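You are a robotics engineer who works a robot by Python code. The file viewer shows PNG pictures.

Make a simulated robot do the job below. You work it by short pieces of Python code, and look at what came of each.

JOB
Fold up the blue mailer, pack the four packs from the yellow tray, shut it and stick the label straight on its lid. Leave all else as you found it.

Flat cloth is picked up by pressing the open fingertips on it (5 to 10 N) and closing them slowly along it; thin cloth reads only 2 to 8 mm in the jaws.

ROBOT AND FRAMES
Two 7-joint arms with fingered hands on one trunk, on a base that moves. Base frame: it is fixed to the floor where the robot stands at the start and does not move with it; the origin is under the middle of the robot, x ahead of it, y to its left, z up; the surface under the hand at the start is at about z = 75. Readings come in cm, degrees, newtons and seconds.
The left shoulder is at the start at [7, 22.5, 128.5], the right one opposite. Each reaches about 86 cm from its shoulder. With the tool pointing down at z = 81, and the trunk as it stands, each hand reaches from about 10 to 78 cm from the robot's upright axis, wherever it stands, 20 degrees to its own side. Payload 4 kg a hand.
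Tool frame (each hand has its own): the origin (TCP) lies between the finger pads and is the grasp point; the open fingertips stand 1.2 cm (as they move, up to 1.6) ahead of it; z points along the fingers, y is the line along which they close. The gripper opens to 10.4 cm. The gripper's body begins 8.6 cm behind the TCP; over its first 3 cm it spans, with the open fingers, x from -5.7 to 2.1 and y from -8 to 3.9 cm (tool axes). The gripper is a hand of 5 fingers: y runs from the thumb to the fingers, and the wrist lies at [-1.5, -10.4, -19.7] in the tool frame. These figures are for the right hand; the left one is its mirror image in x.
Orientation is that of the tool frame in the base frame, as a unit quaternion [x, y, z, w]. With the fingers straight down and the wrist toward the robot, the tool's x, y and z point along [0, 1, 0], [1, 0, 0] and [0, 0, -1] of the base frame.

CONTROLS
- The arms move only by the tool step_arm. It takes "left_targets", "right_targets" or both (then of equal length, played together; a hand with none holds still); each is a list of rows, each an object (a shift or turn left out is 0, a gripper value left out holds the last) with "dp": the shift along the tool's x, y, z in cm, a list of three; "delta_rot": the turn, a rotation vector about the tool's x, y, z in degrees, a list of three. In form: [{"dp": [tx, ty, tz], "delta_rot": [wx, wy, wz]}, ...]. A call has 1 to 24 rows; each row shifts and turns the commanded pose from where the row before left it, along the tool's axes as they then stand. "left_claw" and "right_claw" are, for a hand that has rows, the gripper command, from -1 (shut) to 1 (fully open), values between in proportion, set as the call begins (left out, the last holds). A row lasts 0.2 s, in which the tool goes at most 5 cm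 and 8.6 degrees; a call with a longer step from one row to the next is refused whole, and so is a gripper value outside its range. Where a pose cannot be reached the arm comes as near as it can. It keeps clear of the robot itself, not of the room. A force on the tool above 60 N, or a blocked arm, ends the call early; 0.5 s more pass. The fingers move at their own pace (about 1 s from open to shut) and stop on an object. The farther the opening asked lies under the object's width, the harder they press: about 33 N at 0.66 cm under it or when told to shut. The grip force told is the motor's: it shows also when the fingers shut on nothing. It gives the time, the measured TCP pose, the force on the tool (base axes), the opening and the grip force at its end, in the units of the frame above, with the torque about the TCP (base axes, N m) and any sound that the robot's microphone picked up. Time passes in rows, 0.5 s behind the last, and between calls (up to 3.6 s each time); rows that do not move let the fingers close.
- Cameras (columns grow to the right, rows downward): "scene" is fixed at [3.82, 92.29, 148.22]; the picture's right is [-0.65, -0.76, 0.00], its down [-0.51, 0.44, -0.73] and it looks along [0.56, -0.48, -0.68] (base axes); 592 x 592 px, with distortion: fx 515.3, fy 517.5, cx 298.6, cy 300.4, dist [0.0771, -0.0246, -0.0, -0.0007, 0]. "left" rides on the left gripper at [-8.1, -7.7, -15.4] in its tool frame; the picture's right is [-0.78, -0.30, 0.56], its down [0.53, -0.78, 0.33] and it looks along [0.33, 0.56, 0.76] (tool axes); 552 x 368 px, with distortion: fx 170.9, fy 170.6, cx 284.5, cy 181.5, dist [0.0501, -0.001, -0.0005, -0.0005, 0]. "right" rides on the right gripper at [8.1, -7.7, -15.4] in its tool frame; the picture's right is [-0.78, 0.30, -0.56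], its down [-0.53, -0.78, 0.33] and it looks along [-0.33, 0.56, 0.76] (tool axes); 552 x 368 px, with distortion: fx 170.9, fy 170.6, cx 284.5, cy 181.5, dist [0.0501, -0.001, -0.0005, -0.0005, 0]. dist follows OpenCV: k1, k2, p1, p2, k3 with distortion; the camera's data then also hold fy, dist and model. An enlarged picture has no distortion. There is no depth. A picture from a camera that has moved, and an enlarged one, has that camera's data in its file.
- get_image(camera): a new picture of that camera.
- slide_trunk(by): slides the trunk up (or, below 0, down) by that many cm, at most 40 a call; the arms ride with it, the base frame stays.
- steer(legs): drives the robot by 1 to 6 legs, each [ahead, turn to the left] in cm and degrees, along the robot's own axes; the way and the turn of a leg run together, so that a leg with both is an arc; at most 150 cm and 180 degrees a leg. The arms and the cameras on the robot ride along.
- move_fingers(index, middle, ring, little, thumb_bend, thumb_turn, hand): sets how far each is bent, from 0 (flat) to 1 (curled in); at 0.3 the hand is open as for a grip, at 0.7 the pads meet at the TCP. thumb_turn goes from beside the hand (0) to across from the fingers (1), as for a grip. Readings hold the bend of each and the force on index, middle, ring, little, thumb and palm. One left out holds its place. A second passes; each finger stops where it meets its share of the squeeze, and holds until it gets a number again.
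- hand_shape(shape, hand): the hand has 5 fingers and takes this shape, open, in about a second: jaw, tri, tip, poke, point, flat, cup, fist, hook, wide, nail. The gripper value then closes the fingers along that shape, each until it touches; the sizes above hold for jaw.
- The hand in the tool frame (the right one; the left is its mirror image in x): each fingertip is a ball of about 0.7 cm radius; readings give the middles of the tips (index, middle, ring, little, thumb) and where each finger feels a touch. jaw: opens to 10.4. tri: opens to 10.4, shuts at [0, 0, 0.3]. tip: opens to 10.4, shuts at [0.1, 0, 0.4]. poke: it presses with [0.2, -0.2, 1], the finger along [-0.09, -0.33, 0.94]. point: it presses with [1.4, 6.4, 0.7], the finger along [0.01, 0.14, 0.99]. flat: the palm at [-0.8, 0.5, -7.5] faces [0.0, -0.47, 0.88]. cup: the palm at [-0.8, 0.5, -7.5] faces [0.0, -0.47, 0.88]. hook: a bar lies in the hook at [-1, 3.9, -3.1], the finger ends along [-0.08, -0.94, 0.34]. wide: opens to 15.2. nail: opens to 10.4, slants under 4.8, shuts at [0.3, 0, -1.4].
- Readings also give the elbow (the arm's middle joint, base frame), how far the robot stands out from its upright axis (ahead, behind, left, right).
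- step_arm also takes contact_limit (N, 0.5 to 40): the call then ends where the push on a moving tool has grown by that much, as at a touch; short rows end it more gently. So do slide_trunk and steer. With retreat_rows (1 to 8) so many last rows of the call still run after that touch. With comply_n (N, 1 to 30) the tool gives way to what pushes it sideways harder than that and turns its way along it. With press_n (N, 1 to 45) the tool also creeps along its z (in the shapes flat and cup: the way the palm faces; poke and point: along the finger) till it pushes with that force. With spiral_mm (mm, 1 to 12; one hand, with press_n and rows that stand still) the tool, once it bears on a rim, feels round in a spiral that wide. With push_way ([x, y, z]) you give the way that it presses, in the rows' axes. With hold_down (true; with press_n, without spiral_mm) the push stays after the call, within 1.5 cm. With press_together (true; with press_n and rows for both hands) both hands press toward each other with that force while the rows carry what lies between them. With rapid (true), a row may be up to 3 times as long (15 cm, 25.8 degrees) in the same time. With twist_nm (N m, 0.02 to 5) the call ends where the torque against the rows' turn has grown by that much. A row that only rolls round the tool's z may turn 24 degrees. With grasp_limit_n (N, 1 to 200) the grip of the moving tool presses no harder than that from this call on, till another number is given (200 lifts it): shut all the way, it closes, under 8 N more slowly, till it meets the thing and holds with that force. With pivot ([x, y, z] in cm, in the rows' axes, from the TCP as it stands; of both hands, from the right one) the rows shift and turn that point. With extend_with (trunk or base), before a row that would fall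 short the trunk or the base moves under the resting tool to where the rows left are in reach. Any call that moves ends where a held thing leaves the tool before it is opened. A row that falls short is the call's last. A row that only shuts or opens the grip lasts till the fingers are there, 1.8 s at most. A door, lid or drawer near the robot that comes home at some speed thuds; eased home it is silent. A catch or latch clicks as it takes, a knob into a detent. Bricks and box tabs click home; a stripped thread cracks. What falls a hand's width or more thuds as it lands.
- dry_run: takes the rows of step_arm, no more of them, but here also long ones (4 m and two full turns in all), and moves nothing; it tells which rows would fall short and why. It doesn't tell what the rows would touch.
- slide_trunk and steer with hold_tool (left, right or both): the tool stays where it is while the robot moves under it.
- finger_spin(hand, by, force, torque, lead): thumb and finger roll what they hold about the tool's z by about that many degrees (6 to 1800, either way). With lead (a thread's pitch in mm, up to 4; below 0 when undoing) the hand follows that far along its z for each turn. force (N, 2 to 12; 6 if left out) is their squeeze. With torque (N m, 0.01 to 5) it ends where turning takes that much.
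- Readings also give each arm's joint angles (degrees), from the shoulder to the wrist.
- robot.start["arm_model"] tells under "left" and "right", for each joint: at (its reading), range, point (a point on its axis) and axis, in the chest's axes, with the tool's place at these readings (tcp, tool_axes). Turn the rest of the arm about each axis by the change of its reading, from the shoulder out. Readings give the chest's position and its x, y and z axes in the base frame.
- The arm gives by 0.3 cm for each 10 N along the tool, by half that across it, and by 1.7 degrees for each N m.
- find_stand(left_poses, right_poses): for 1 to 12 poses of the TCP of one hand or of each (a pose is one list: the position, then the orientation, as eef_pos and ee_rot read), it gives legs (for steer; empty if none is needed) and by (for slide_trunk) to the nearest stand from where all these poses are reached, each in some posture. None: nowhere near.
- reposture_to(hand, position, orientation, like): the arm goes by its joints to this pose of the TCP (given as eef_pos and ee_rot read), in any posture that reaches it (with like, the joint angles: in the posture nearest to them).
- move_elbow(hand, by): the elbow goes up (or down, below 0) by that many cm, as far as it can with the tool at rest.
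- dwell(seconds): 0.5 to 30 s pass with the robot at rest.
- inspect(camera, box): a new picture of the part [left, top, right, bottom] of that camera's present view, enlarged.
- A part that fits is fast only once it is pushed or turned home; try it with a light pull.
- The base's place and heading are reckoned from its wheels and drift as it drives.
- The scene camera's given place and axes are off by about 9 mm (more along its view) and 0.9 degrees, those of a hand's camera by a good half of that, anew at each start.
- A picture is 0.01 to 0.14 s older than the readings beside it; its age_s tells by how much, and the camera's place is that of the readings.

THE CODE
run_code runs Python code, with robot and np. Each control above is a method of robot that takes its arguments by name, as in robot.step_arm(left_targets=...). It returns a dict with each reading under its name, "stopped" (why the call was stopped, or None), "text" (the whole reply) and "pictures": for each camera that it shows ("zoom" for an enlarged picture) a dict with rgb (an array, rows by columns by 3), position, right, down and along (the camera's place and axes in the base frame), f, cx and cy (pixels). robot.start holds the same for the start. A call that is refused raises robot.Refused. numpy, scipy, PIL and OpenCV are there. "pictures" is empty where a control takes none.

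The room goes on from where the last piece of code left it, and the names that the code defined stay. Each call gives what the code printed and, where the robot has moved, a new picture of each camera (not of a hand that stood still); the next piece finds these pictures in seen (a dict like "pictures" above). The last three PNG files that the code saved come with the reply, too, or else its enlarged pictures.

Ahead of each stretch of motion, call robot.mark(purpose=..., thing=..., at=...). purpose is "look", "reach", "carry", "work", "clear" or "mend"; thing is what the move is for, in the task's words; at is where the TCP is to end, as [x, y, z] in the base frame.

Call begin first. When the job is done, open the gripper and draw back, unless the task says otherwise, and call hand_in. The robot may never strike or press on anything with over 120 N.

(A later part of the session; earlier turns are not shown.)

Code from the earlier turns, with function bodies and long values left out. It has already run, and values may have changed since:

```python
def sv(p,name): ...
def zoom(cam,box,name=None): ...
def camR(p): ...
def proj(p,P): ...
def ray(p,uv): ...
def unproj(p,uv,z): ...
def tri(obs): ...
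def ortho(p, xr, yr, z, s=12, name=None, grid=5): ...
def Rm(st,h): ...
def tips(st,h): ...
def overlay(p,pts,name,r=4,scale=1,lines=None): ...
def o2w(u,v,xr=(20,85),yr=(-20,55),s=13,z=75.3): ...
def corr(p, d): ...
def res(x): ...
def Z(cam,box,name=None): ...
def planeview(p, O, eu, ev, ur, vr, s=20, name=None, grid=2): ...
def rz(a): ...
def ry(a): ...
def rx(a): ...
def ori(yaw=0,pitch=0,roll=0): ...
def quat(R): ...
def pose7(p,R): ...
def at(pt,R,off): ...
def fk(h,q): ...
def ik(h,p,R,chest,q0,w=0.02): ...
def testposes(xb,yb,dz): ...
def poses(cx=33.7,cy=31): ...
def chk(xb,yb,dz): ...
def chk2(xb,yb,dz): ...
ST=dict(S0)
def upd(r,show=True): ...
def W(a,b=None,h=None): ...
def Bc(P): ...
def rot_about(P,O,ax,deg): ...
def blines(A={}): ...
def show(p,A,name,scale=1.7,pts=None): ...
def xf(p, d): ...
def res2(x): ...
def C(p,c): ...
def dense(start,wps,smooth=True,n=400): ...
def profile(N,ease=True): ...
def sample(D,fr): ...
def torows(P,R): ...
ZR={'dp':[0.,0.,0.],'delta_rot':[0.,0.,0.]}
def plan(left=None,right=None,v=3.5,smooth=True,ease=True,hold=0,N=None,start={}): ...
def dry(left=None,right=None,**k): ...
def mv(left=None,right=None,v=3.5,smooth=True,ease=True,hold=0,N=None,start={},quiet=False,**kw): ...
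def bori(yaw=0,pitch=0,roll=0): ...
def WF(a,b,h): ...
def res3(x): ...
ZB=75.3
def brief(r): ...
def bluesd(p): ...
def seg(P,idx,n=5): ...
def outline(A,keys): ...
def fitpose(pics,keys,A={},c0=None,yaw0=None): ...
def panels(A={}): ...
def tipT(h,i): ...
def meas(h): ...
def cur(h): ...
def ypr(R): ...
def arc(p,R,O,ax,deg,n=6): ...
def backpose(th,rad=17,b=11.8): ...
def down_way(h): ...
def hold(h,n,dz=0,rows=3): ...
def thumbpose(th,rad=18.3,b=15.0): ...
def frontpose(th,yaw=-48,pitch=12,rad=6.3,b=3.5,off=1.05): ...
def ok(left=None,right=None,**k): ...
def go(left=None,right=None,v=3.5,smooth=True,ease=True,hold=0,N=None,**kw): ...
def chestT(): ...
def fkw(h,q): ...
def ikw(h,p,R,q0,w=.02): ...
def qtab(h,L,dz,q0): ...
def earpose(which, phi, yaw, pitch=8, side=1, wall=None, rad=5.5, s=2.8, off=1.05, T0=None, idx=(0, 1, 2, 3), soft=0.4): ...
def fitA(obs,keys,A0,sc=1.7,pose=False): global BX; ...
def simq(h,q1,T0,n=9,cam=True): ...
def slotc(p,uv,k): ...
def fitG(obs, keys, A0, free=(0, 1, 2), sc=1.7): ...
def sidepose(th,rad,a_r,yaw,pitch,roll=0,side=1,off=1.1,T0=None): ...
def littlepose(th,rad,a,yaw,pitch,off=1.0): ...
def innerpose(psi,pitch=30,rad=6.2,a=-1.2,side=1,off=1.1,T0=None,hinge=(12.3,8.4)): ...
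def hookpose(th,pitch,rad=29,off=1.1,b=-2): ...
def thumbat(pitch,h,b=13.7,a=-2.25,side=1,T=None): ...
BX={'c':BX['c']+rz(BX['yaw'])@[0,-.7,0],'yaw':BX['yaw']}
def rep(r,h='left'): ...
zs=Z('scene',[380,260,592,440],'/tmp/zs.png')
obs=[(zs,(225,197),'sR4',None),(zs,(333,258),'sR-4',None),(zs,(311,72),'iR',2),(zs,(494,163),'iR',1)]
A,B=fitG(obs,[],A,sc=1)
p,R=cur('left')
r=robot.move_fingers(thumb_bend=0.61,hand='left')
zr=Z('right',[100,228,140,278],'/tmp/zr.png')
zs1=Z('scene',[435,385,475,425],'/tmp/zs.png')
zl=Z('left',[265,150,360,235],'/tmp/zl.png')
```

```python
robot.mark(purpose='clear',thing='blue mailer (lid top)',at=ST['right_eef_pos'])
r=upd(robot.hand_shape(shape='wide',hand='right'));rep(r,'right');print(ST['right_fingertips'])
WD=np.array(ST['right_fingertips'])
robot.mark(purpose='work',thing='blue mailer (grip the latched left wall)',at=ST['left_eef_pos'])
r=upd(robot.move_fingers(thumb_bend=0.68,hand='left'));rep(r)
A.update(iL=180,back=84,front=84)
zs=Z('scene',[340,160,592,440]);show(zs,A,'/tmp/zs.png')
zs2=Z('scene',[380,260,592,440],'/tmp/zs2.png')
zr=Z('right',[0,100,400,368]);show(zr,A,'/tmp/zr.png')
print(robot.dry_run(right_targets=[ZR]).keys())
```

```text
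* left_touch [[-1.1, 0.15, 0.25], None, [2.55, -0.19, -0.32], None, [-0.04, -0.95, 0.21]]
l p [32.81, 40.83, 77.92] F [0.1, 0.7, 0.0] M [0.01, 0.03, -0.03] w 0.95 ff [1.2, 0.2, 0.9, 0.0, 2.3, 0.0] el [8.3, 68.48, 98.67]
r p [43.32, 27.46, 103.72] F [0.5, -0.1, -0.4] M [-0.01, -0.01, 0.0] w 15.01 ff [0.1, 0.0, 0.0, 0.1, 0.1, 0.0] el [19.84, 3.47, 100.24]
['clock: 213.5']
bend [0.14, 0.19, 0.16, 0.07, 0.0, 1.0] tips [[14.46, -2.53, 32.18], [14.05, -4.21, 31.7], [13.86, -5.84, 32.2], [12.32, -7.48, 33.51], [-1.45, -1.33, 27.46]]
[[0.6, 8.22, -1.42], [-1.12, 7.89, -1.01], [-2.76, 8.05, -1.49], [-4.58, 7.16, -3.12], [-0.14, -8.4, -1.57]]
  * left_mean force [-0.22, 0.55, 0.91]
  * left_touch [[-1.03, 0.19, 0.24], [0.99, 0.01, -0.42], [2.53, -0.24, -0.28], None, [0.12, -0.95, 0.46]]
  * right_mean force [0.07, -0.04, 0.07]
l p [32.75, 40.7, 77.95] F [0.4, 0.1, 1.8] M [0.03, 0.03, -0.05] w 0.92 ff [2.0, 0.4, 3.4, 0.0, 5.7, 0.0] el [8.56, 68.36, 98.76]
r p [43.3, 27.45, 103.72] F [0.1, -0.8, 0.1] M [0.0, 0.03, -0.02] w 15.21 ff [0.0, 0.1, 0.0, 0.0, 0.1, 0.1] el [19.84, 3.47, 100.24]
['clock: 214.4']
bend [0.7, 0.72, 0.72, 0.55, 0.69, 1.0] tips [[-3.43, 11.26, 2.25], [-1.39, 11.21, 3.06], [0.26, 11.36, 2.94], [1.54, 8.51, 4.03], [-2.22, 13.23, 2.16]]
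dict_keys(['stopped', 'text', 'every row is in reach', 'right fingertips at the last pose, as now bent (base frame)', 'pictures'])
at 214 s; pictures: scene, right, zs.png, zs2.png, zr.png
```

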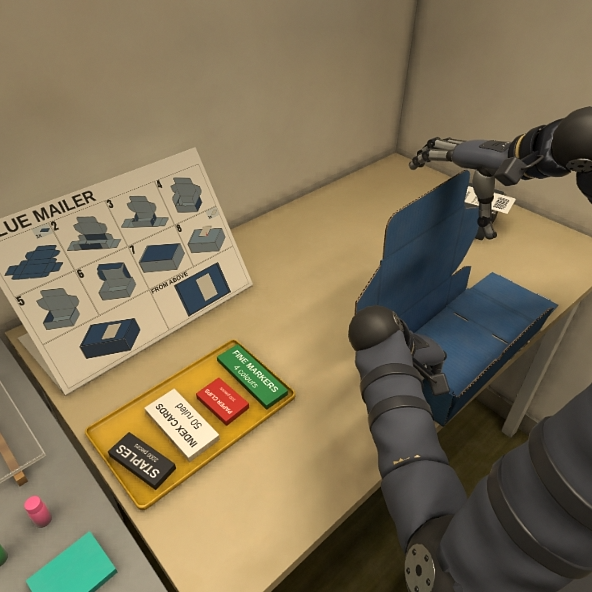

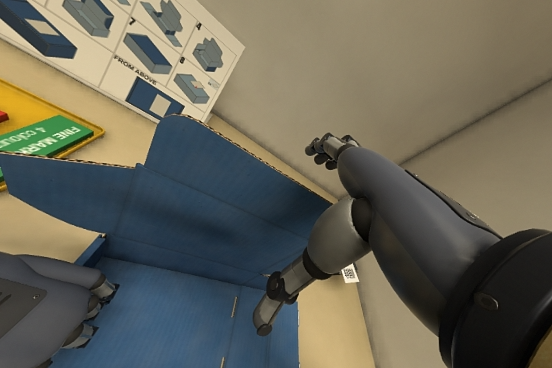

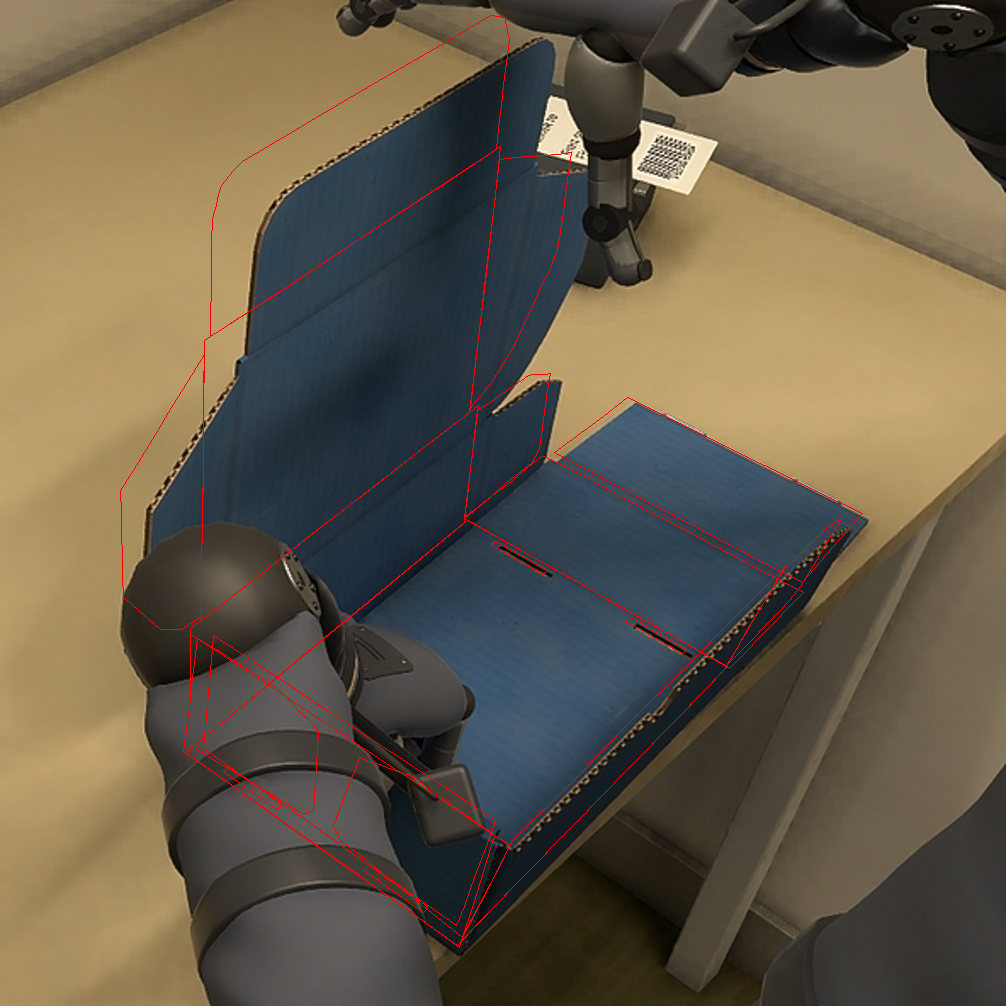

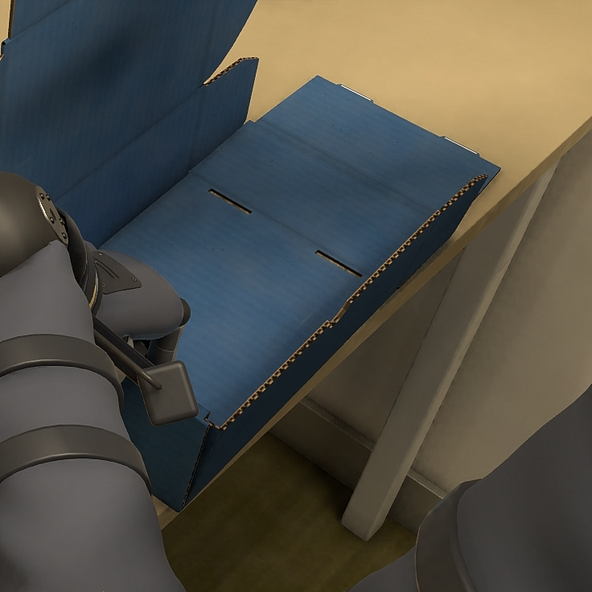

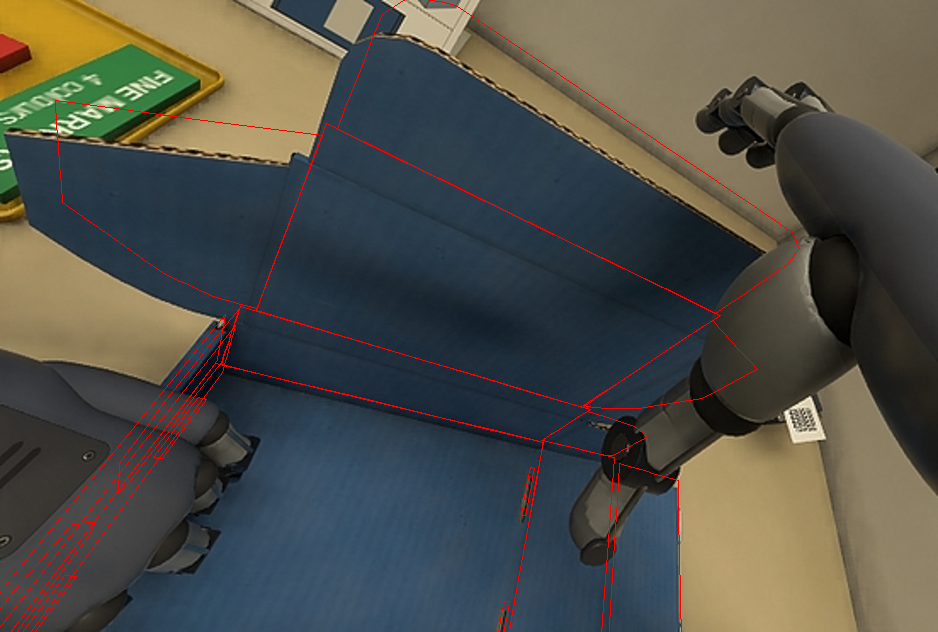

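```python
obs=[(zs2,(230,201),'sR4',None),(zs2,(338,263),'sR-4',None),(zs2,(317,75),'iR',2),(zs2,(501,169),'iR',1),(zs,(240/1.7,360/1.7),'lid',2),(zs,(560/1.7,382/1.7),'ebR',3),(zs2,(209,428),'front',2)]
A,B=fitG(obs,['back','front'],A,sc=1);BX.update(B)
def handpts(T,h='right'):
    s=np.array([1 if h=='right' else -1,1,1.]);T=np.array(T,float)*s;P=[];N=[]
    for i,(kx,ky,kz) in enumerate([(0.9,2.5,-7.7),(-1.1,2.7,-7.4),(-3.0,2.6,-7.8),(-4.7,2.0,-8.4)]):
        K=np.array([kx,ky,kz]);d=T[i]-K;L=np.linalg.norm(d);n=np.array([0,d[2],-d[1]]);n/=np.linalg.norm(n)
        L0=[8.95,9.5,9.0,7.6][i];bul=np.sqrt(max(L0**2-L**2,0.3)*3/16)
        for t in np.linspace(0,1,8): P.append([*(K+d*t+n*bul*4*t*(1-t)),1.1-.33*t]);N.append('f%d'%i)
    B0=np.array([0.2,-5.2,-10.5]);d=T[4]-B0
    for t in np.linspace(0,1,8): P.append([*(B0+d*t+np.array([0,-1.0,0])*4*t*(1-t)*(1 if T[4,1]>-7 else .4)),2.1-1.3*t**.7]);N.append('th')
    for t in np.linspace(.12,1,5):
        for x in(-4.1,-1.7,.6): P.append([-1.6+(x+1.6)*(1-.45*t),1.9-7.2*t,-8.2-6.0*t,1.7+.7*t]);N.append('palm')
    for t in(0,.5,1): P.append([-1.5,-6.5-3.9*t,-14.5-5.2*t,4.2]);N.append('wrist')
    P.append([8.1,-7.7-.8,-15.4-1,2.6]);N.append('cam');P.append([4.5,-8,-16,1.2]);N.append('cam')
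    P=np.array(P);P[:,:3]*=s;return P,N
def pdist(Q,V):
    n=np.cross(V[1]-V[0],V[2]-V[0]);
    if np.linalg.norm(n)<1e-6: n=np.cross(V[1]-V[0],V[3]-V[0])
    n/=np.linalg.norm(n);d=(Q-V[0])@n;Pj=Q-np.outer(d,n);E=np.roll(V,-1,0)-V
    sg=np.array([np.cross(E[i],Pj-V[i])@n for i in range(len(V))]);ins=(sg>=-1e-6).all(0)|(sg<=1e-6).all(0)
    de=np.min([np.linalg.norm(Q-V[i]-np.outer(np.clip((Q-V[i])@E[i]/(E[i]@E[i]),0,1),E[i]),axis=1) for i in range(len(V))],0)
    return np.where(ins,abs(d),de)
def xedge(y): return 27.85-0.044*(y-31.5)
def clear(p,R,T,A,h='right',thr=1.2,skip=()):
    P,N=handpts(T,h);Wd=p+P[:,:3]@R.T;Q=Bc(Wd);out={}
    for k,V in panels(A).items():
        if k[0]=='s' or k in skip: continue
        d=pdist(Q,V)-P[:,3]-.15;i=d.argmin()
        if d[i]<thr: out[k]=(N[i],round(float(d[i]),1))
    dx=xedge(Wd[:,1])-Wd[:,0];dz=Wd[:,2]-75
    d=np.where((dx<0)&(dz<0),np.maximum(dx,dz),np.hypot(np.maximum(dx,0),np.maximum(dz,0)))-P[:,3];i=d.argmin()
    if d[i]<thr: out['table']=(N[i],round(float(d[i]),1))
    return out
def arm(h,L,q0=None):
    q=np.array(ST[h+'_joint angles']) if q0 is None else q0
    for p,R in L:
        q,e,el=ikw(h,p,R,q);w=p+R@[-1.5 if h=='right' else 1.5,-10.4,-19.7];print('  q',np.round(q).astype(int),'e',np.round(e,1),'el',np.round(el),'wr',np.round(w))
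    return q
BXnow=dict(BX)
O=tips(ST,'left')[[0,2,4]].mean(0);O[2]=ZB
BX={'c':O+rz(-10)@(BXnow['c']-O),'yaw':BXnow['yaw']-10};print(BX)
for b in(12.5,0,-12.5,-26): print(b,'edge a',Bc([xedge(W(0,b,0)[...,1].item()),W(0,b,0)[...,1].item(),75.3]))
EB=[(f,earpose(1,f,y,pt,side=-1,wall=89,rad=q,s=s,T0=WD)) for f,y,pt,q,s in((0,90,6,5.5,3.6),(20,90,6,5.5,3.6),(40,90,6,5.4,3.6),(60,90,6,5.3,3.6),(80,90,6,5.2,3.7),(100,90,6,5,3.9),(120,90,6,5,4.2),(135,90,6,5,4.4),(148,90,6,5,4.5))]
for f,(p,R) in EB: print(f,np.round(Bc(p+WD@R.T)[[0,3,4]],1).tolist(),clear(p,R,WD,dict(A,ebR=f)))
q=arm('right',[e for f,e in EB[::4]])
EF=[(f,earpose(-1,f,y,pt,side=-1,wall=87,rad=q_,s=s,T0=WD)) for f,y,pt,q_,s in((0,55,6,5.5,3.6),(20,60,6,5.5,3.6),(40,66,6,5.4,3.6),(60,72,6,5.3,3.6),(80,78,6,5.2,3.7),(100,84,6,5,3.7),(120,88,6,5,3.7),(135,90,6,5,3.7),(148,90,6,5,3.7))]
for f,(p,R) in EF: print(f,np.round(Bc(p+WD@R.T)[[0,3,4]],1).tolist(),clear(p,R,WD,dict(A,efR=f,ebR=80)))
q=arm('right',[e for f,e in EF[::4]],q)
BXp=dict(BX);BX=dict(BXnow)
```

```text
{'back': 88.6, 'front': 85.8} {'c': array([35.87, 29.37, 75.3 ]), 'yaw': np.float64(4.206949000255069)} roll,pitch,z [0. 0. 0.] res [-2.5  1.2 -2.5  1.9 -0.2  1.1  0.8  0.8 -0.7  0.3  2.4  0.4  2.7 -3.6]
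{'c': array([33.84, 29.1 , 75.3 ]), 'yaw': np.float64(-5.793050999744931)}
12.5 edge a [-7.66 11.72  0.  ]
0 edge a [-5.86 -0.59  0.  ]
-12.5 edge a [ -4.06 -12.91   0.  ]
-26 edge a [ -2.11 -26.21   0.  ]
0 [[9.2, -17.7, 3.6], [14.4, -19.0, 5.2], [10.0, -34.3, 2.0]] {'ebR': ('f0', -0.1)}
20 [[7.3, -17.8, 3.6], [12.4, -19.0, 5.2], [8.0, -34.3, 2.0]] {'ebR': ('f0', 0.1)}
40 [[5.5, -17.1, 3.7], [10.7, -18.3, 5.2], [6.2, -33.6, 2.1]] {'ebR': ('f0', 0.1)}
60 [[4.0, -15.8, 3.7], [9.2, -17.1, 5.3], [4.7, -32.4, 2.1]] {'ebR': ('f0', 0.1)}
80 [[2.6, -14.3, 3.8], [7.8, -15.5, 5.4], [3.3, -30.8, 2.3]] {'ebR': ('f0', 0.1)}
100 [[0.5, -12.4, 3.9], [5.7, -13.6, 5.5], [1.2, -28.9, 2.3]] {'ebR': ('f2', 0.1)}
120 [[-0.8, -10.0, 3.6], [4.4, -11.3, 5.1], [-0.1, -26.6, 2.0]] {'ebR': ('f2', 0.1), 'iR': ('th', 1.0)}
135 [[-0.9, -8.5, 3.2], [4.2, -9.8, 4.8], [-0.2, -25.1, 1.7]] {'ebR': ('f3', 0.2), 'iR': ('th', 0.7), 'table': ('th', 1.2)}
148 [[-0.5, -7.4, 3.1], [4.7, -8.7, 4.7], [0.3, -24.0, 1.5]] {'ebR': ('f3', 0.2), 'iR': ('th', 0.6), 'table': ('th', 1.0)}
  q [  9  25   5  72  67 -90 -97] e 0.0 el [11. -4. 99.] wr [ 41. -10.  95.]
  q [ -4  23   7  89  66 -89 -91] e 0.0 el [ 4. -2. 98.] wr [35. -6. 95.]
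  q [ -8  17   2  97  60 -85 -85] e 0.0 el [ 2.  1. 97.] wr [33.  1. 95.]
0 [[-12.9, -13.9, 2.1], [-9.3, -17.9, 3.7], [-21.8, -27.9, 0.5]] {'efR': ('f3', 0.1)}
20 [[-11.1, -14.6, 2.5], [-7.2, -18.3, 4.0], [-18.7, -29.3, 0.9]] {'efR': ('f3', 0.1)}
40 [[-9.1, -15.0, 3.1], [-4.8, -18.2, 4.7], [-15.1, -30.4, 1.5]] {'efR': ('f2', 0.1)}
60 [[-6.9, -14.8, 3.7], [-2.4, -17.6, 5.2], [-11.3, -30.8, 2.1]] {'efR': ('f2', 0.1)}
80 [[-4.6, -13.9, 4.0], [0.2, -16.2, 5.6], [-7.3, -30.3, 2.4]] {'efR': ('f0', 0.1)}
100 [[-3.6, -12.5, 4.0], [1.5, -14.2, 5.6], [-4.6, -29.0, 2.4]] {'efR': ('f0', 0.1), 'ebR': ('f3', -0.1)}
120 [[-3.5, -10.7, 4.0], [1.6, -12.1, 5.6], [-3.4, -27.2, 2.4]] {'efR': ('f0', 0.2), 'ebR': ('f3', -0.6)}
135 [[-4.0, -9.5, 3.9], [1.1, -10.7, 5.5], [-3.3, -26.0, 2.3]] {'efR': ('f0', 0.2), 'ebR': ('f3', 0.4)}
148 [[-4.8, -8.6, 3.9], [0.4, -9.8, 5.5], [-4.0, -25.1, 2.3]] {'efR': ('f0', 0.2)}
  q [-47  -3  23 117  61 -65 -88] e 0.0 el [-19.  11. 105.] wr [ 8. -0. 94.]
  q [-24  15  17 107  63 -83 -85] e 0.0 el [-7.  1. 99.] wr [24. -4. 96.]
  q [-16  15   7 105  59 -87 -87] e 0.0 el [-3.  2. 97.] wr [28.  1. 95.]
at 214 s; pictures: none, as the robot has not moved
```

```python
p,R=cur('left');lp=arc(p,R,O,[0,0,1],-10.5,4)
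BX=dict(BXp)
def wp(pt,yaw,pitch,i=0,roll=0,T=None): 
    T=WD if T is None else T
    R=bori(yaw,pitch,roll);return at(W(*pt),R,T[i]),R
rp=[wp((16,-11,31.5),22,14),wp((15,-21,26),48,10),wp((13,-24.5,16),74,6),wp((12.5,-22.5,7.5),89,4)]
rows,paths=plan(lp,rp,v=3.6);print(len(rows['right_targets']))
Pr,Rr=paths['right'];n=len(Pr)
for i in range(0,n,2):
    t=i/(n-1);BX={'c':O+rz(-10*t)@(BXnow['c']-O),'yaw':BXnow['yaw']-10*t}
    Ri=Rr[i] if isinstance(Rr[i],np.ndarray) else Rr[i].as_matrix()
    print(i,clear(Pr[i],Ri,WD,A,thr=2.5))
BX=dict(BXnow)
arm('right',rp);arm('left',lp[-1:])
print(ok(lp,rp,v=3.6))
```

```text
17
0 {}
2 {}
4 {}
6 {}
8 {}
10 {}
12 {}
14 {}
16 {}
  q [  9  48 -17 141  28 -76  34] e 0.0 el [ 10. -13. 106.] wr [ 28.   8. 120.]
  q [ -9  45  17 118  74 -71 -30] e 0.0 el [  3. -13. 106.] wr [ 32.  -9. 116.]
  q [  3  45   7  88  85 -83 -72] e 0.0 el [  8. -13. 105.] wr [ 39. -16. 108.]
  q [ 15  38  -6  69  79 -87 -93] e 0.0 el [ 13.  -9. 104.] wr [ 44. -15. 100.]
  q [  13   24  -38   95 -117   76  108] e 0.0 el [11. 68. 99.] wr [37. 51. 97.]
True
at 214 s; pictures: scene
```

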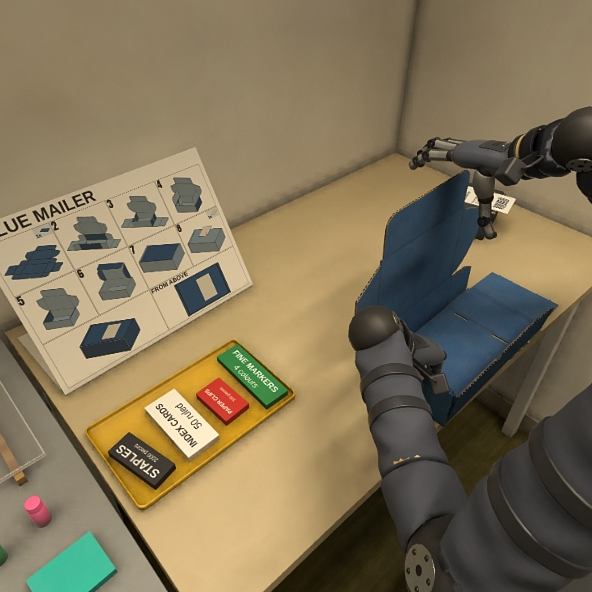

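```python
r=upd(robot.move_fingers(thumb_bend=0.78,hand='left'),False);print(ST['left_finger forces'])
p,R=cur('left');lp=arc(p,R,O,[0,0,1],-10.5,4)
robot.mark(purpose='reach',thing='blue mailer (right back ear; swing the right side over the table edge)',at=[float(v) for v in rp[-1][0]])
r=go(lp,rp,v=3.6);rep(r);print(ST['right_joint angles'])
BX=dict(BXp)
zs=Z('scene',[370,230,592,452]);show(zs,A,'/tmp/zs.png')
zr=Z('right',[100,20,420,300]);show(zr,A,'/tmp/zr.png')
```

```text
[7.8, 2.6, 5.8, 0.0, 16.1, 0.1]
  * left_touch [[-1.21, 0.79, 0.4], [1.04, 0.15, -0.42], [2.65, -0.18, -0.34], None, [-0.01, -0.46, 0.32]]
l p [32.7, 40.85, 77.87] F [-0.1, 0.0, 1.2] M [0.04, 0.09, -0.02] w 0.86 ff [8.5, 2.8, 4.4, 0.1, 16.0, 0.0] el [10.63, 68.17, 99.13]
r p [43.76, -2.62, 80.7] F [-0.4, 0.9, -0.5] M [-0.03, 0.01, -0.01] w 15.21 ff [0.1, 0.0, 0.1, 0.0, 0.0, 0.1] el [14.23, -13.08, 108.28]
['clock: 219.2']
bend [0.65, 0.72, 0.72, 0.55, 0.69, 1.0] tips [[-3.58, 10.8, 2.09], [-1.42, 10.62, 3.04], [0.29, 10.73, 2.95], [0.99, 7.71, 3.94], [-2.15, 12.68, 2.24]]
[20.3, 48.8, -26.3, 67.7, 96.5, -74.9, -93.3]
at 219 s; pictures: scene, right, left, zs.png, zr.png
```

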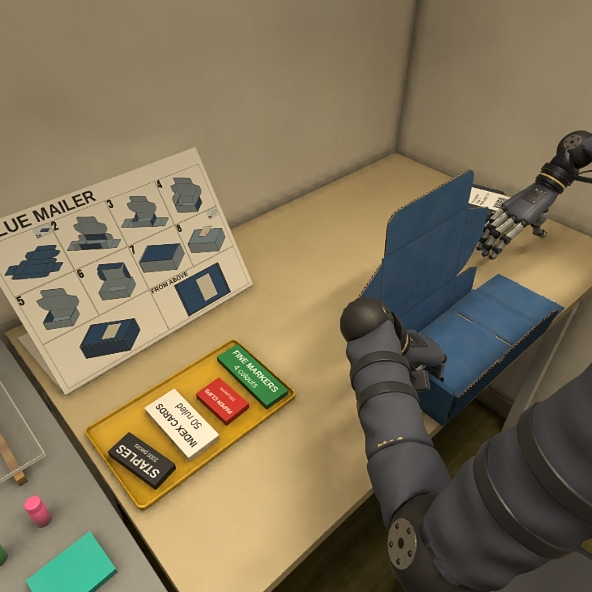

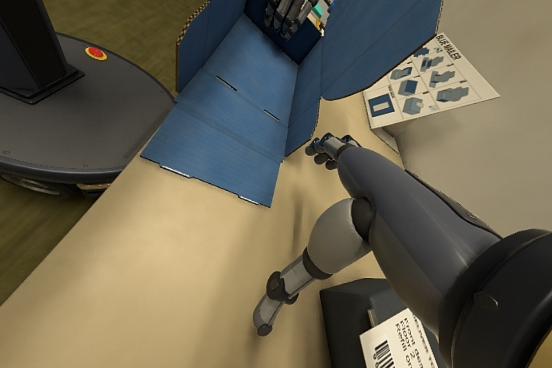

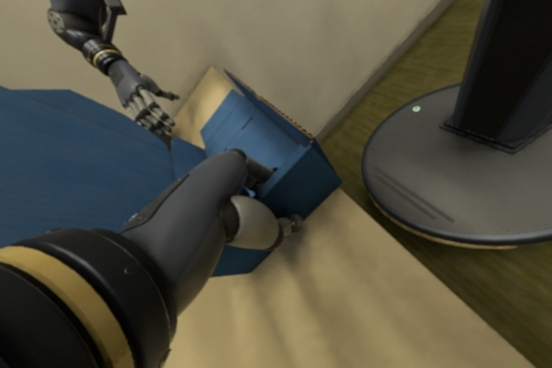

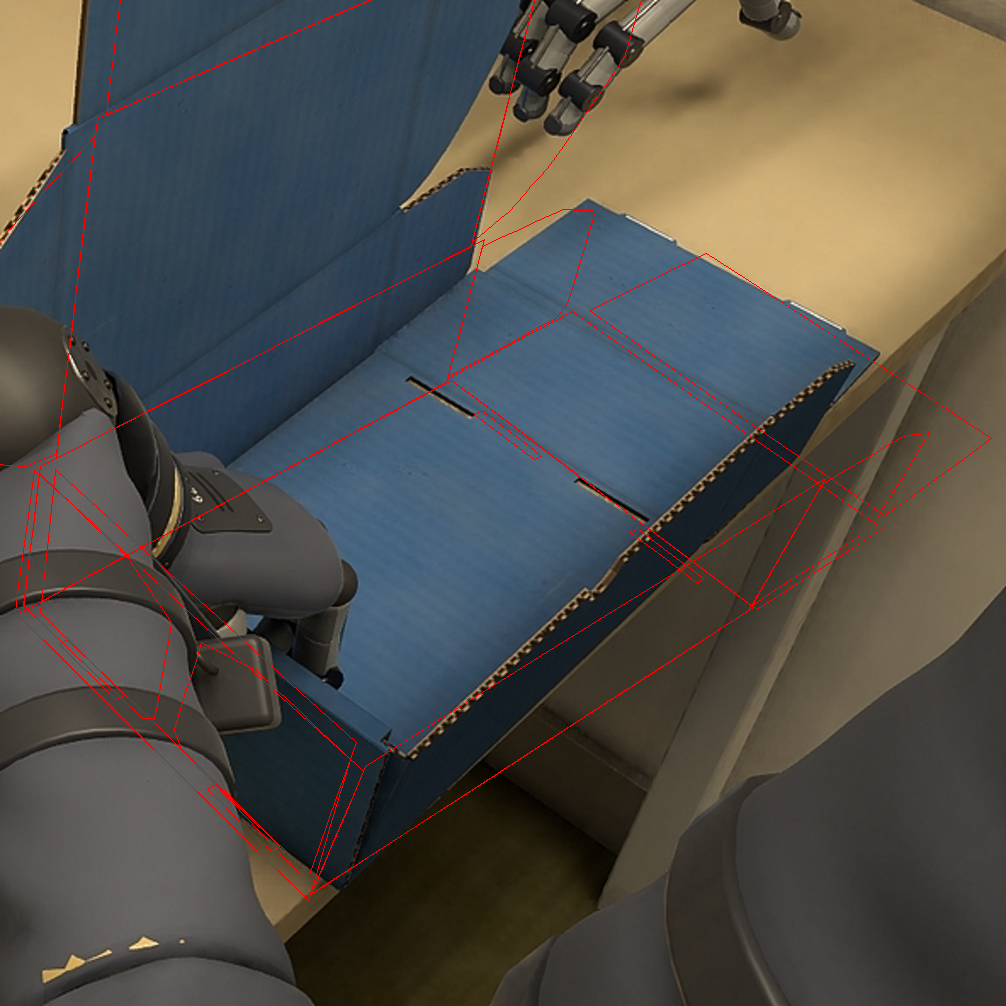

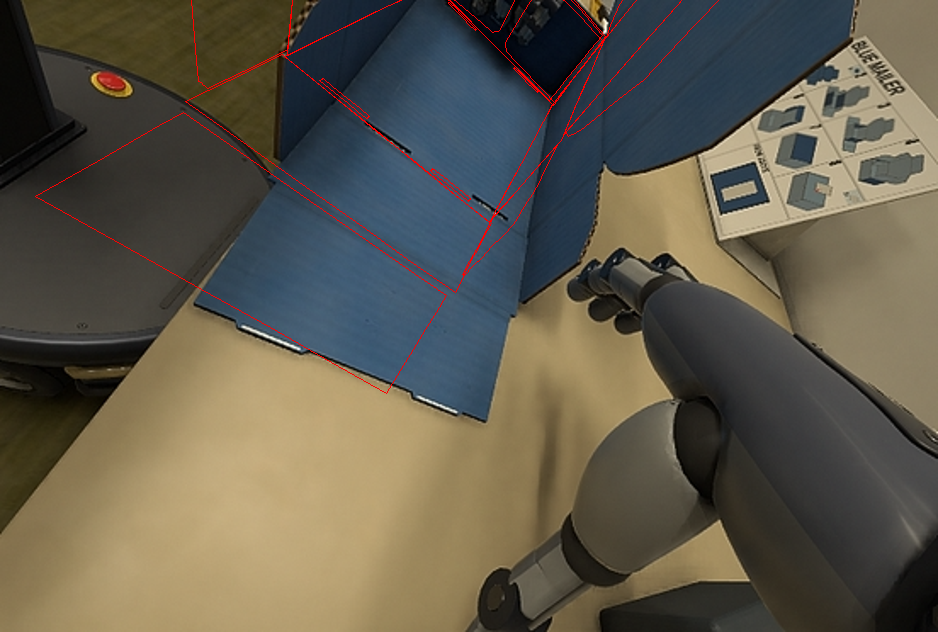

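```python
BX=dict(BXnow)
obs=[(zs,(440,397),'sR4',None),(zs,(611,500),'sR-4',None),(zs,(587,199),'iR',2),(zs,(880,354),'iR',1),(zs,(490,170),'ebR',3),(zs,(400,752),'front',2),
     (zr,(194,305),'iR',1),(zr,(487,421),'iR',2),(zr,(489,207),'sR4',None),(zr,(387,135),'sR-4',None)]
A,B=fitG(obs,['back','front'],A);BX.update(B);BXnow=dict(BX)
print(np.round(Bc(tips(ST,'right')),1),np.round(Bc(tips(ST,'left')),1))
O=tips(ST,'left')[4].copy();O[2]=ZB
e0=earpose(1,0,90,4,side=-1,wall=89,rad=4.6,s=4.2,T0=WD,off=1.3)
rp=[wp((10.4,-22.5,5.8),86,4),wp((10.4,-19.3,4.6),89,4),e0]
for p,R in rp: print(clear(p,R,WD,A,thr=2),np.round(p+WD[4]@R.T,1))
rp2=arc(*e0,O,[0,0,1],-10.3,4);print(ok(right=rp,v=2),ok(right=rp+rp2,v=1.5))
arm('right',rp+rp2[-1:])
```

```text
{'back': 87.1, 'front': 87.0} {'c': array([35.29, 28.98, 75.3 ]), 'yaw': np.float64(3.255878385726725)} roll,pitch,z [0. 0. 0.] res [-1.3  1.4 -0.7  1.  -1.4  0.2  0.3 -0.8  0.  -0.1  0.7 -0.9 -2.1 -1.3  0.8  0.6  0.2  0.6 -0.2  1.8]
[[  7.5 -23.9   7.4]
 [  9.1 -24.1   7.3]
 [ 10.9 -24.5   7.7]
 [ 12.4 -25.5   9.7]
 [  5.1 -40.4   6.3]] [[-3.2 11.1  2.1]
 [-1.  11.   3. ]
 [ 0.7 11.1  3. ]
 [ 1.5  8.1  3.9]
 [-1.8 13.   2.2]]
{} [47.5 -9.5 80.1]
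{'ebR': ('f0', 1.0)} [48.2 -6.2 78.9]
{'ebR': ('f0', -0.1)} [47.4 -3.8 78.5]
True True
  q [  31   41  -31   53   92  -80 -102] e 0.0 el [ 19. -10. 107.] wr [ 49. -13.  98.]
  q [  32   38  -33   53   91  -79 -102] e 0.0 el [ 20.  -8. 107.] wr [50. -9. 97.]
  q [ 30  37 -34  58  90 -77 -99] e 0.0 el [ 19.  -8. 106.] wr [49. -7. 96.]
  q [ 11  48 -27  79  93 -66 -88] e 0.0 el [ 11. -13. 106.] wr [40. -9. 96.]
at 219 s; pictures: scene
```

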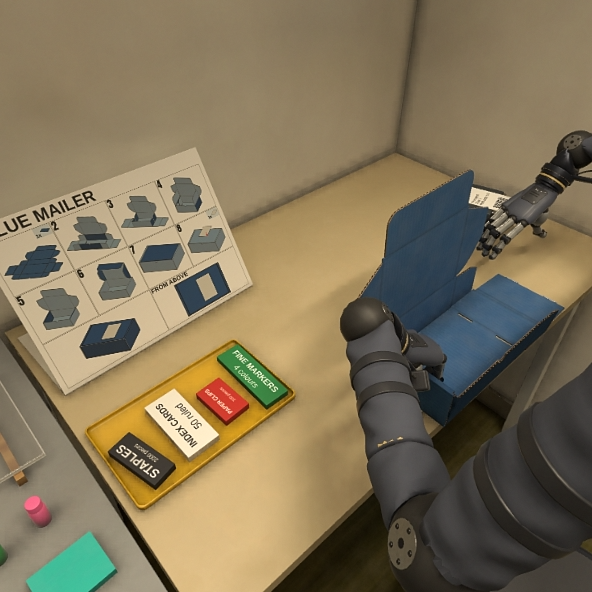

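```python
robot.mark(purpose='work',thing='blue mailer (swing the right side out over the table edge by its back ear)',at=[float(v) for v in rp2[-1][0]])
r=go(right=rp+rp2,v=1.4,hold=1);rep(r);print(ST['right_joint angles'])
BX={'c':O+rz(-9)@(BXnow['c']-O),'yaw':BXnow['yaw']-9}
zs=Z('scene',[370,230,592,452]);show(zs,A,'/tmp/zs.png')
zr=Z('right',[100,20,420,300]);show(zr,A,'/tmp/zr.png')
```

```text
* left_touch [[-1.11, 0.5, 0.4], [1.05, 0.23, -0.39], [2.69, -0.08, -0.09], None, [0.03, -0.57, 0.31]]
  * right_touch [[1.52, 7.14, -4.3], None, None, None, None]
l p [32.67, 40.82, 77.88] F [-0.7, 0.3, -0.6] M [0.07, -0.02, -0.25] w 0.77 ff [4.5, 3.1, 8.4, 0.1, 15.7, 0.0] el [10.63, 68.17, 99.13]
r p [40.05, 2.74, 77.48] F [0.9, 1.0, 0.2] M [-0.01, 0.07, -0.08] w 15.13 ff [0.5, 0.0, 0.1, 0.1, 0.0, 0.0] el [10.81, -13.49, 106.65]
['clock: 222.6']
bend [0.67, 0.72, 0.71, 0.55, 0.68, 1.0] tips [[-3.25, 11.35, 2.21], [-1.02, 10.83, 3.0], [0.56, 10.9, 2.73], [1.39, 8.02, 3.96], [-1.68, 12.97, 2.31]]
[11.7, 48.2, -27.8, 78.4, 93.5, -65.2, -87.7]
at 223 s; pictures: scene, right, zs.png, zr.png
```

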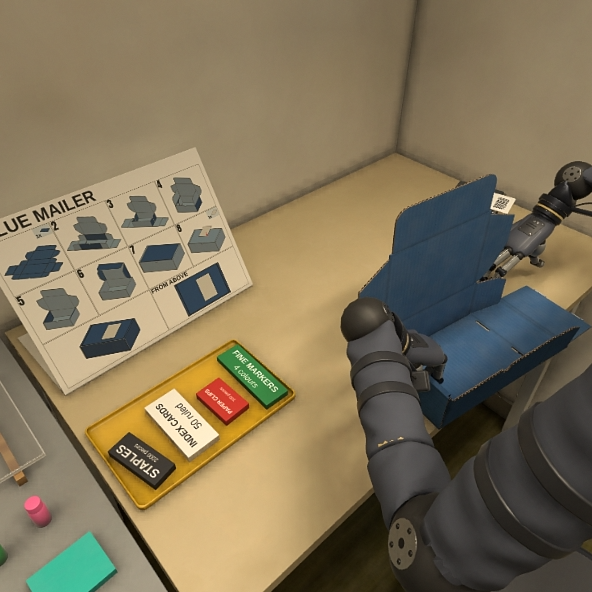

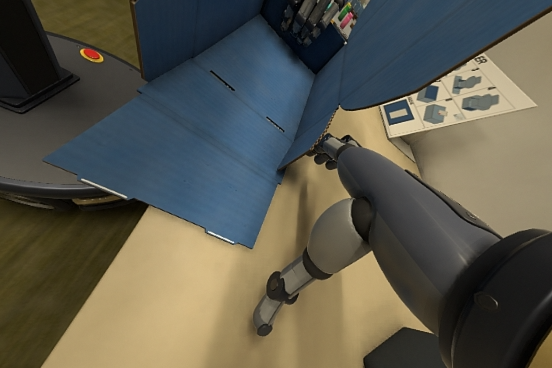

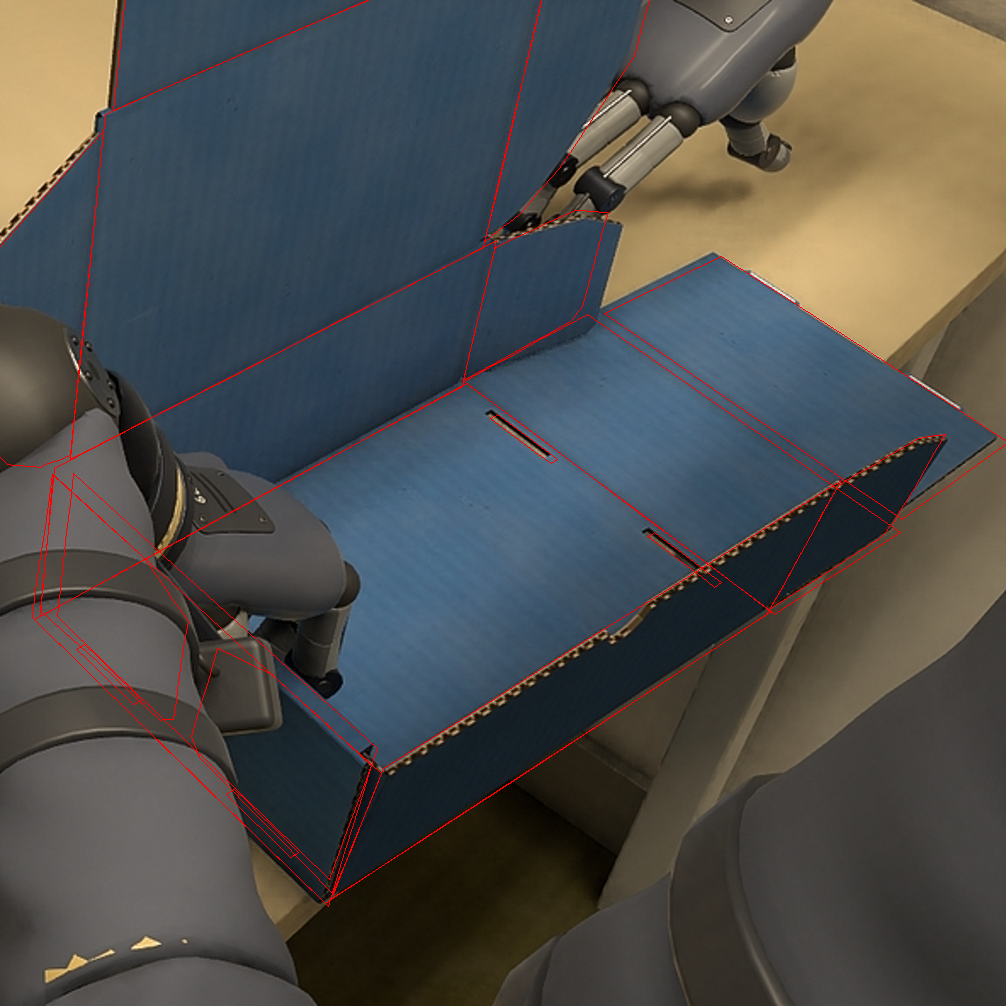

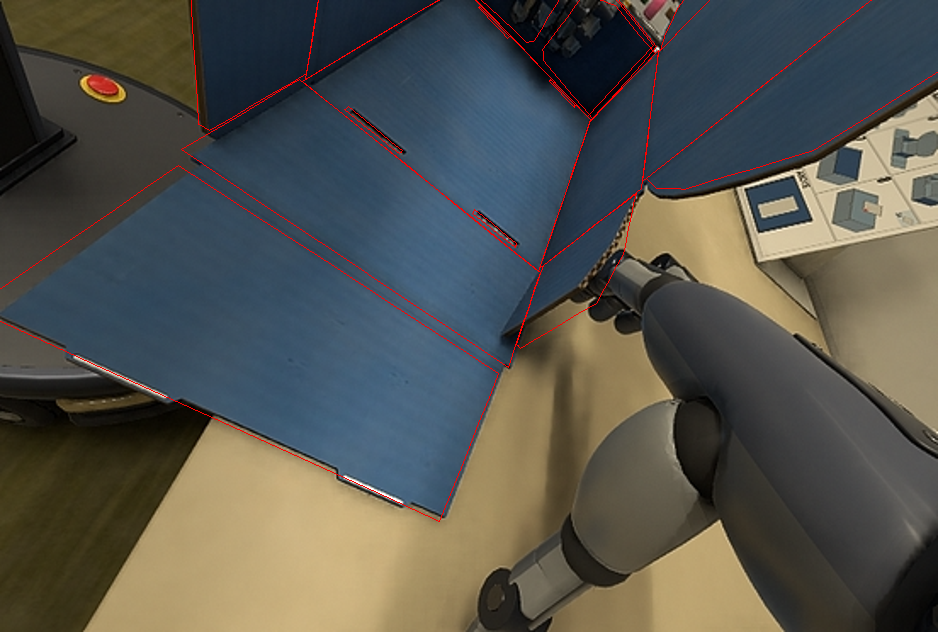

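```python
obs=[(zs,(519,433),'sR4',None),(zs,(715,253),'iR',2),(zs,(998,437),'iR',1),(zs,(623,224),'ebR',3),(zs,(380,769),'front',2),(zs,(945,437),'efR',3),
     (zr,(445,516),'iR',2),(zr,(497,227),'sR4',None),(zr,(379,130),'sR-4',None)]
A,B=fitG(obs,['back','front','ebR'],A);BX.update(B)
JL=np.array([[-0.6,5.9,.3],[1.1,5.9,.4],[2.8,6,0],[4.3,5.7,-1.9],[0,-6,.2]]);JR=JL*[-1,1,1]
R=bori(-94,-4,-4);print(np.round((JL-JL[1])@R.T,2))
```

```text
{'back': 121.9, 'front': 85.1, 'ebR': -20.0} {'c': array([33.5 , 28.88, 75.3 ]), 'yaw': np.float64(-5.756375972534392)} roll,pitch,z [0. 0. 0.] res [-1.   2.4 -0.1  1.   2.1  2.1  0.   0.   0.3  1.3 -1.5 -0.8  0.6  2.   1.1  1.7  0.2  1.6]
[[-1.67  0.27  0.22]
 [ 0.    0.    0.  ]
 [ 1.68 -0.41  0.27]
 [ 3.31 -0.51  2.08]
 [ 0.94 11.86  1.11]]
at 223 s; pictures: none, as the robot has not moved
```

```python
A.update(back=88,front=85.5,ebR=8)
Rl=bori(-94,-4,-4);pl=at(W(-0.6,4.3,1.0),Rl,JL[1]);print(clear(pl,Rl,JL,A,'left'))
robot.mark(purpose='work',thing='blue mailer (hold the floor down)',at=[float(v) for v in pl])
p,R=cur('left')
r=go(left=[(p*.6+pl*.4+[0,0,.4],bori(-95,0,-1)),(pl,Rl)],N=6,left_claw=1,quiet=True)
r=hold('left',18,-.25,3);rep(r)
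zs=Z('scene',[370,230,592,452]);show(zs,A,'/tmp/zs.png')
zr=Z('right',[230,0,400,110]);sv(zr,'/tmp/zr.png')
```

```text
{'floor': ('f1', 0.1), 'wL': ('wrist', 1.0), 'table': ('f1', 0.5)}
  * left_mean force [-0.66, 3.12, 15.36]
  * left_still pressing with 18
  * left_touch [None, [1.46, 5.98, 1.13], None, None, None]
  * right_mean force [0.31, 0.21, -0.1]
  * right_touch [[1.6, 6.87, -4.73], None, None, None, None]
l p [33.35, 39.05, 76.66] F [-1.0, 3.3, 16.6] M [-0.93, -0.07, -0.03] w 9.41 ff [0.0, 16.8, 0.0, 0.1, 0.0, 0.1] el [12.16, 65.98, 98.8]
r p [40.07, 2.83, 77.45] F [0.9, -0.9, -0.1] M [0.0, 0.01, 0.0] w 15.17 ff [0.4, 0.0, 0.0, 0.1, 0.0, 0.1] el [10.95, -13.12, 106.85]
['clock: 225.7']
bend [0.31, 0.31, 0.3, 0.3, 0.34, 0.97] tips [[-2.19, 4.23, 0.83], [-0.6, 4.23, 0.76], [1.18, 3.95, 0.95], [2.84, 3.94, 2.76], [-0.62, 16.05, 1.54]]
at 227 s; pictures: scene, left, zs.png, zr.png
```

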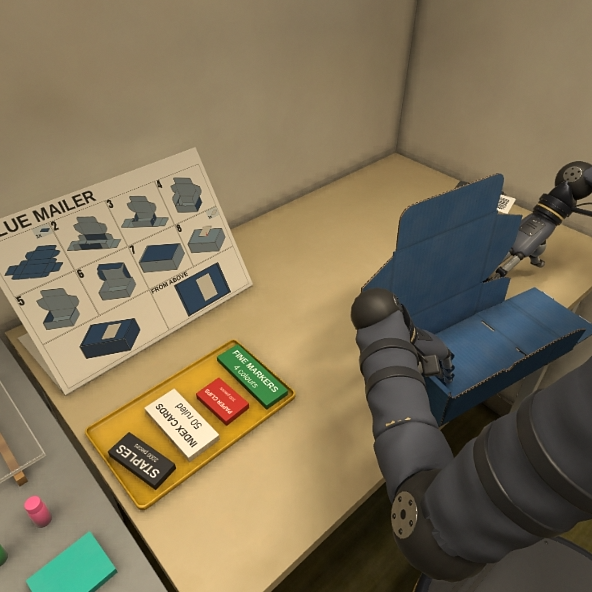

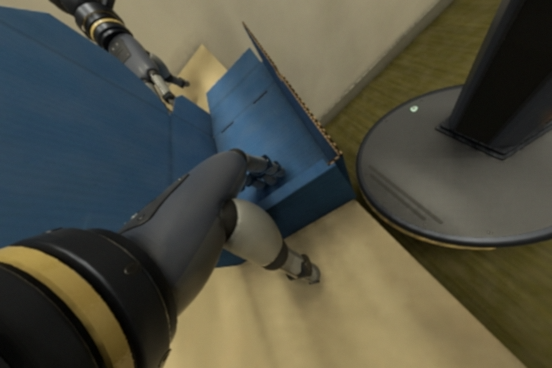

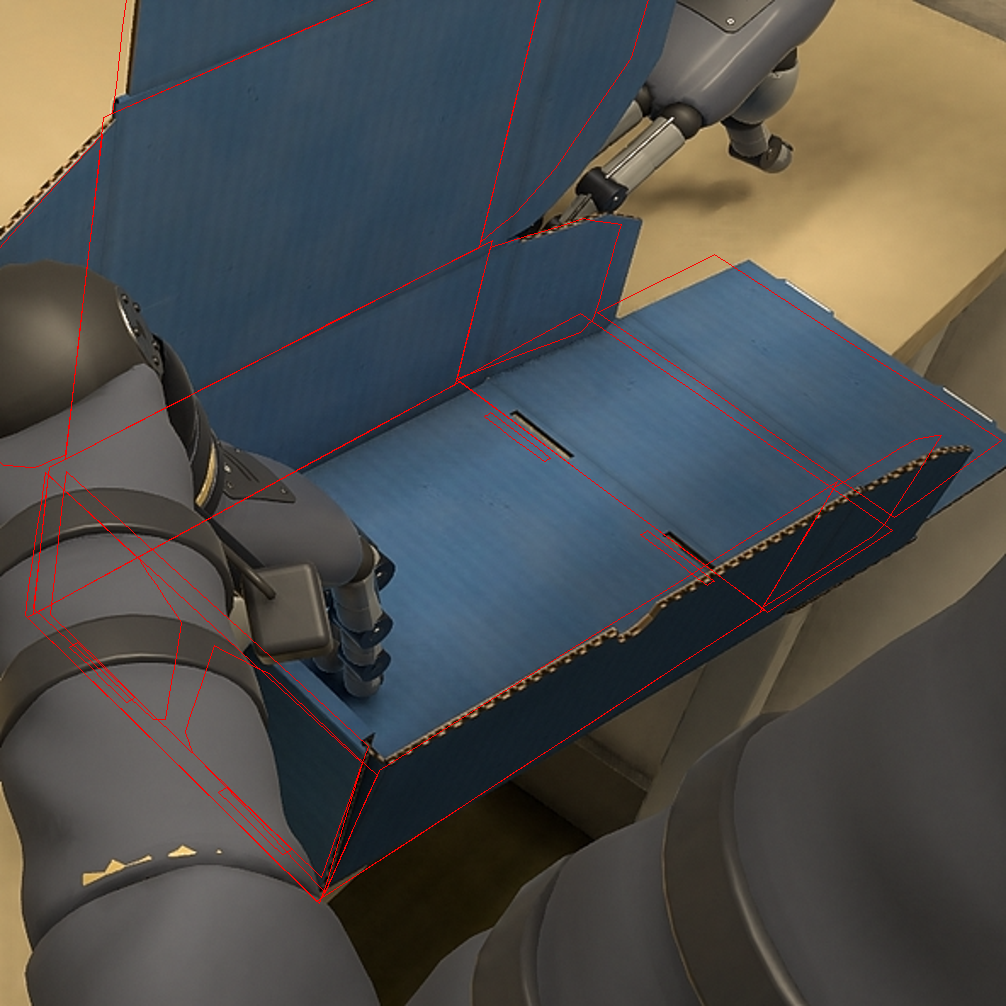

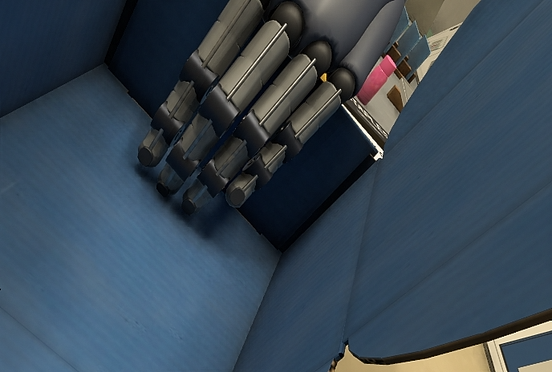

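```python
zr=Z('right',[100,20,420,300])
obs=[(zs,(541,435),'sR4',None),(zs,(749,260),'iR',2),(zs,(382,759),'front',2),(zs,(971,449),'efR',3),(zs,(117,99),'lid',2)]
A,B=fitG(obs,['back','front'],A);BX.update(B)
show(zr,A,'/tmp/zr.png')
EB=[(f,earpose(1,f,y,pt,side=-1,wall=89,rad=q,s=s,T0=WD)) for f,y,pt,q,s in((20,90,4,5.2,4),(40,90,4,5.3,4),(60,90,4,5.3,4),(80,90,4,5.2,4),(100,90,4,5,4.3),(120,90,4,4.9,4.6),(136,90,4,4.9,4.9),(150,90,4,4.9,5.1))]
print(np.round(Bc(tips(ST,'right')),1))
for f,(p,R) in EB: print(f,np.round(Bc(p+WD@R.T)[[0,3,4]],1).tolist(),clear(p,R,WD,dict(A,ebR=f),thr=2))
print(ok(right=[e for f,e in EB],v=1.5))
```

```text
{'back': 87.8, 'front': 83.2} {'c': array([33.47, 28.13, 75.3 ]), 'yaw': np.float64(-8.198275372932823)} roll,pitch,z [0. 0. 0.] res [-0.6  0.1  0.8  0.2 -0.2  1.1 -0.5 -0.9  0.5 -0.6]
[[  9.4 -15.9   4.2]
 [ 11.1 -15.9   4. ]
 [ 12.8 -15.9   4.4]
 [ 14.4 -16.6   6.4]
 [ 10.2 -32.6   3.1]]
20 [[7.4, -17.5, 4.0], [12.6, -18.7, 5.6], [8.1, -34.1, 3.0]] {'ebR': ('f0', 0.1)}
40 [[5.6, -17.0, 4.1], [10.7, -18.2, 5.7], [6.3, -33.6, 3.0]] {'ebR': ('f0', 0.1)}
60 [[4.0, -15.8, 4.1], [9.2, -17.0, 5.7], [4.8, -32.4, 3.1]] {'ebR': ('f0', 0.1)}
80 [[2.6, -14.3, 4.1], [7.8, -15.5, 5.8], [3.3, -30.9, 3.1]] {'ebR': ('f0', 0.1), 'wR': ('f3', 1.9)}
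100 [[0.4, -12.3, 4.3], [5.6, -13.5, 5.9], [1.2, -28.9, 3.3]] {'ebR': ('f2', 0.1)}
120 [[-0.8, -10.1, 3.9], [4.4, -11.3, 5.5], [-0.0, -26.7, 2.9]] {'ebR': ('f3', 0.2), 'iR': ('th', 1.9)}
136 [[-0.9, -8.5, 3.7], [4.3, -9.7, 5.3], [-0.1, -25.1, 2.6]] {'ebR': ('f3', 0.2), 'iR': ('th', 1.7)}
150 [[-0.3, -7.4, 3.6], [4.9, -8.6, 5.3], [0.5, -24.0, 2.6]] {'ebR': ('f3', 0.2), 'iR': ('th', 1.7)}
True
at 230 s; pictures: scene, zr.png
```

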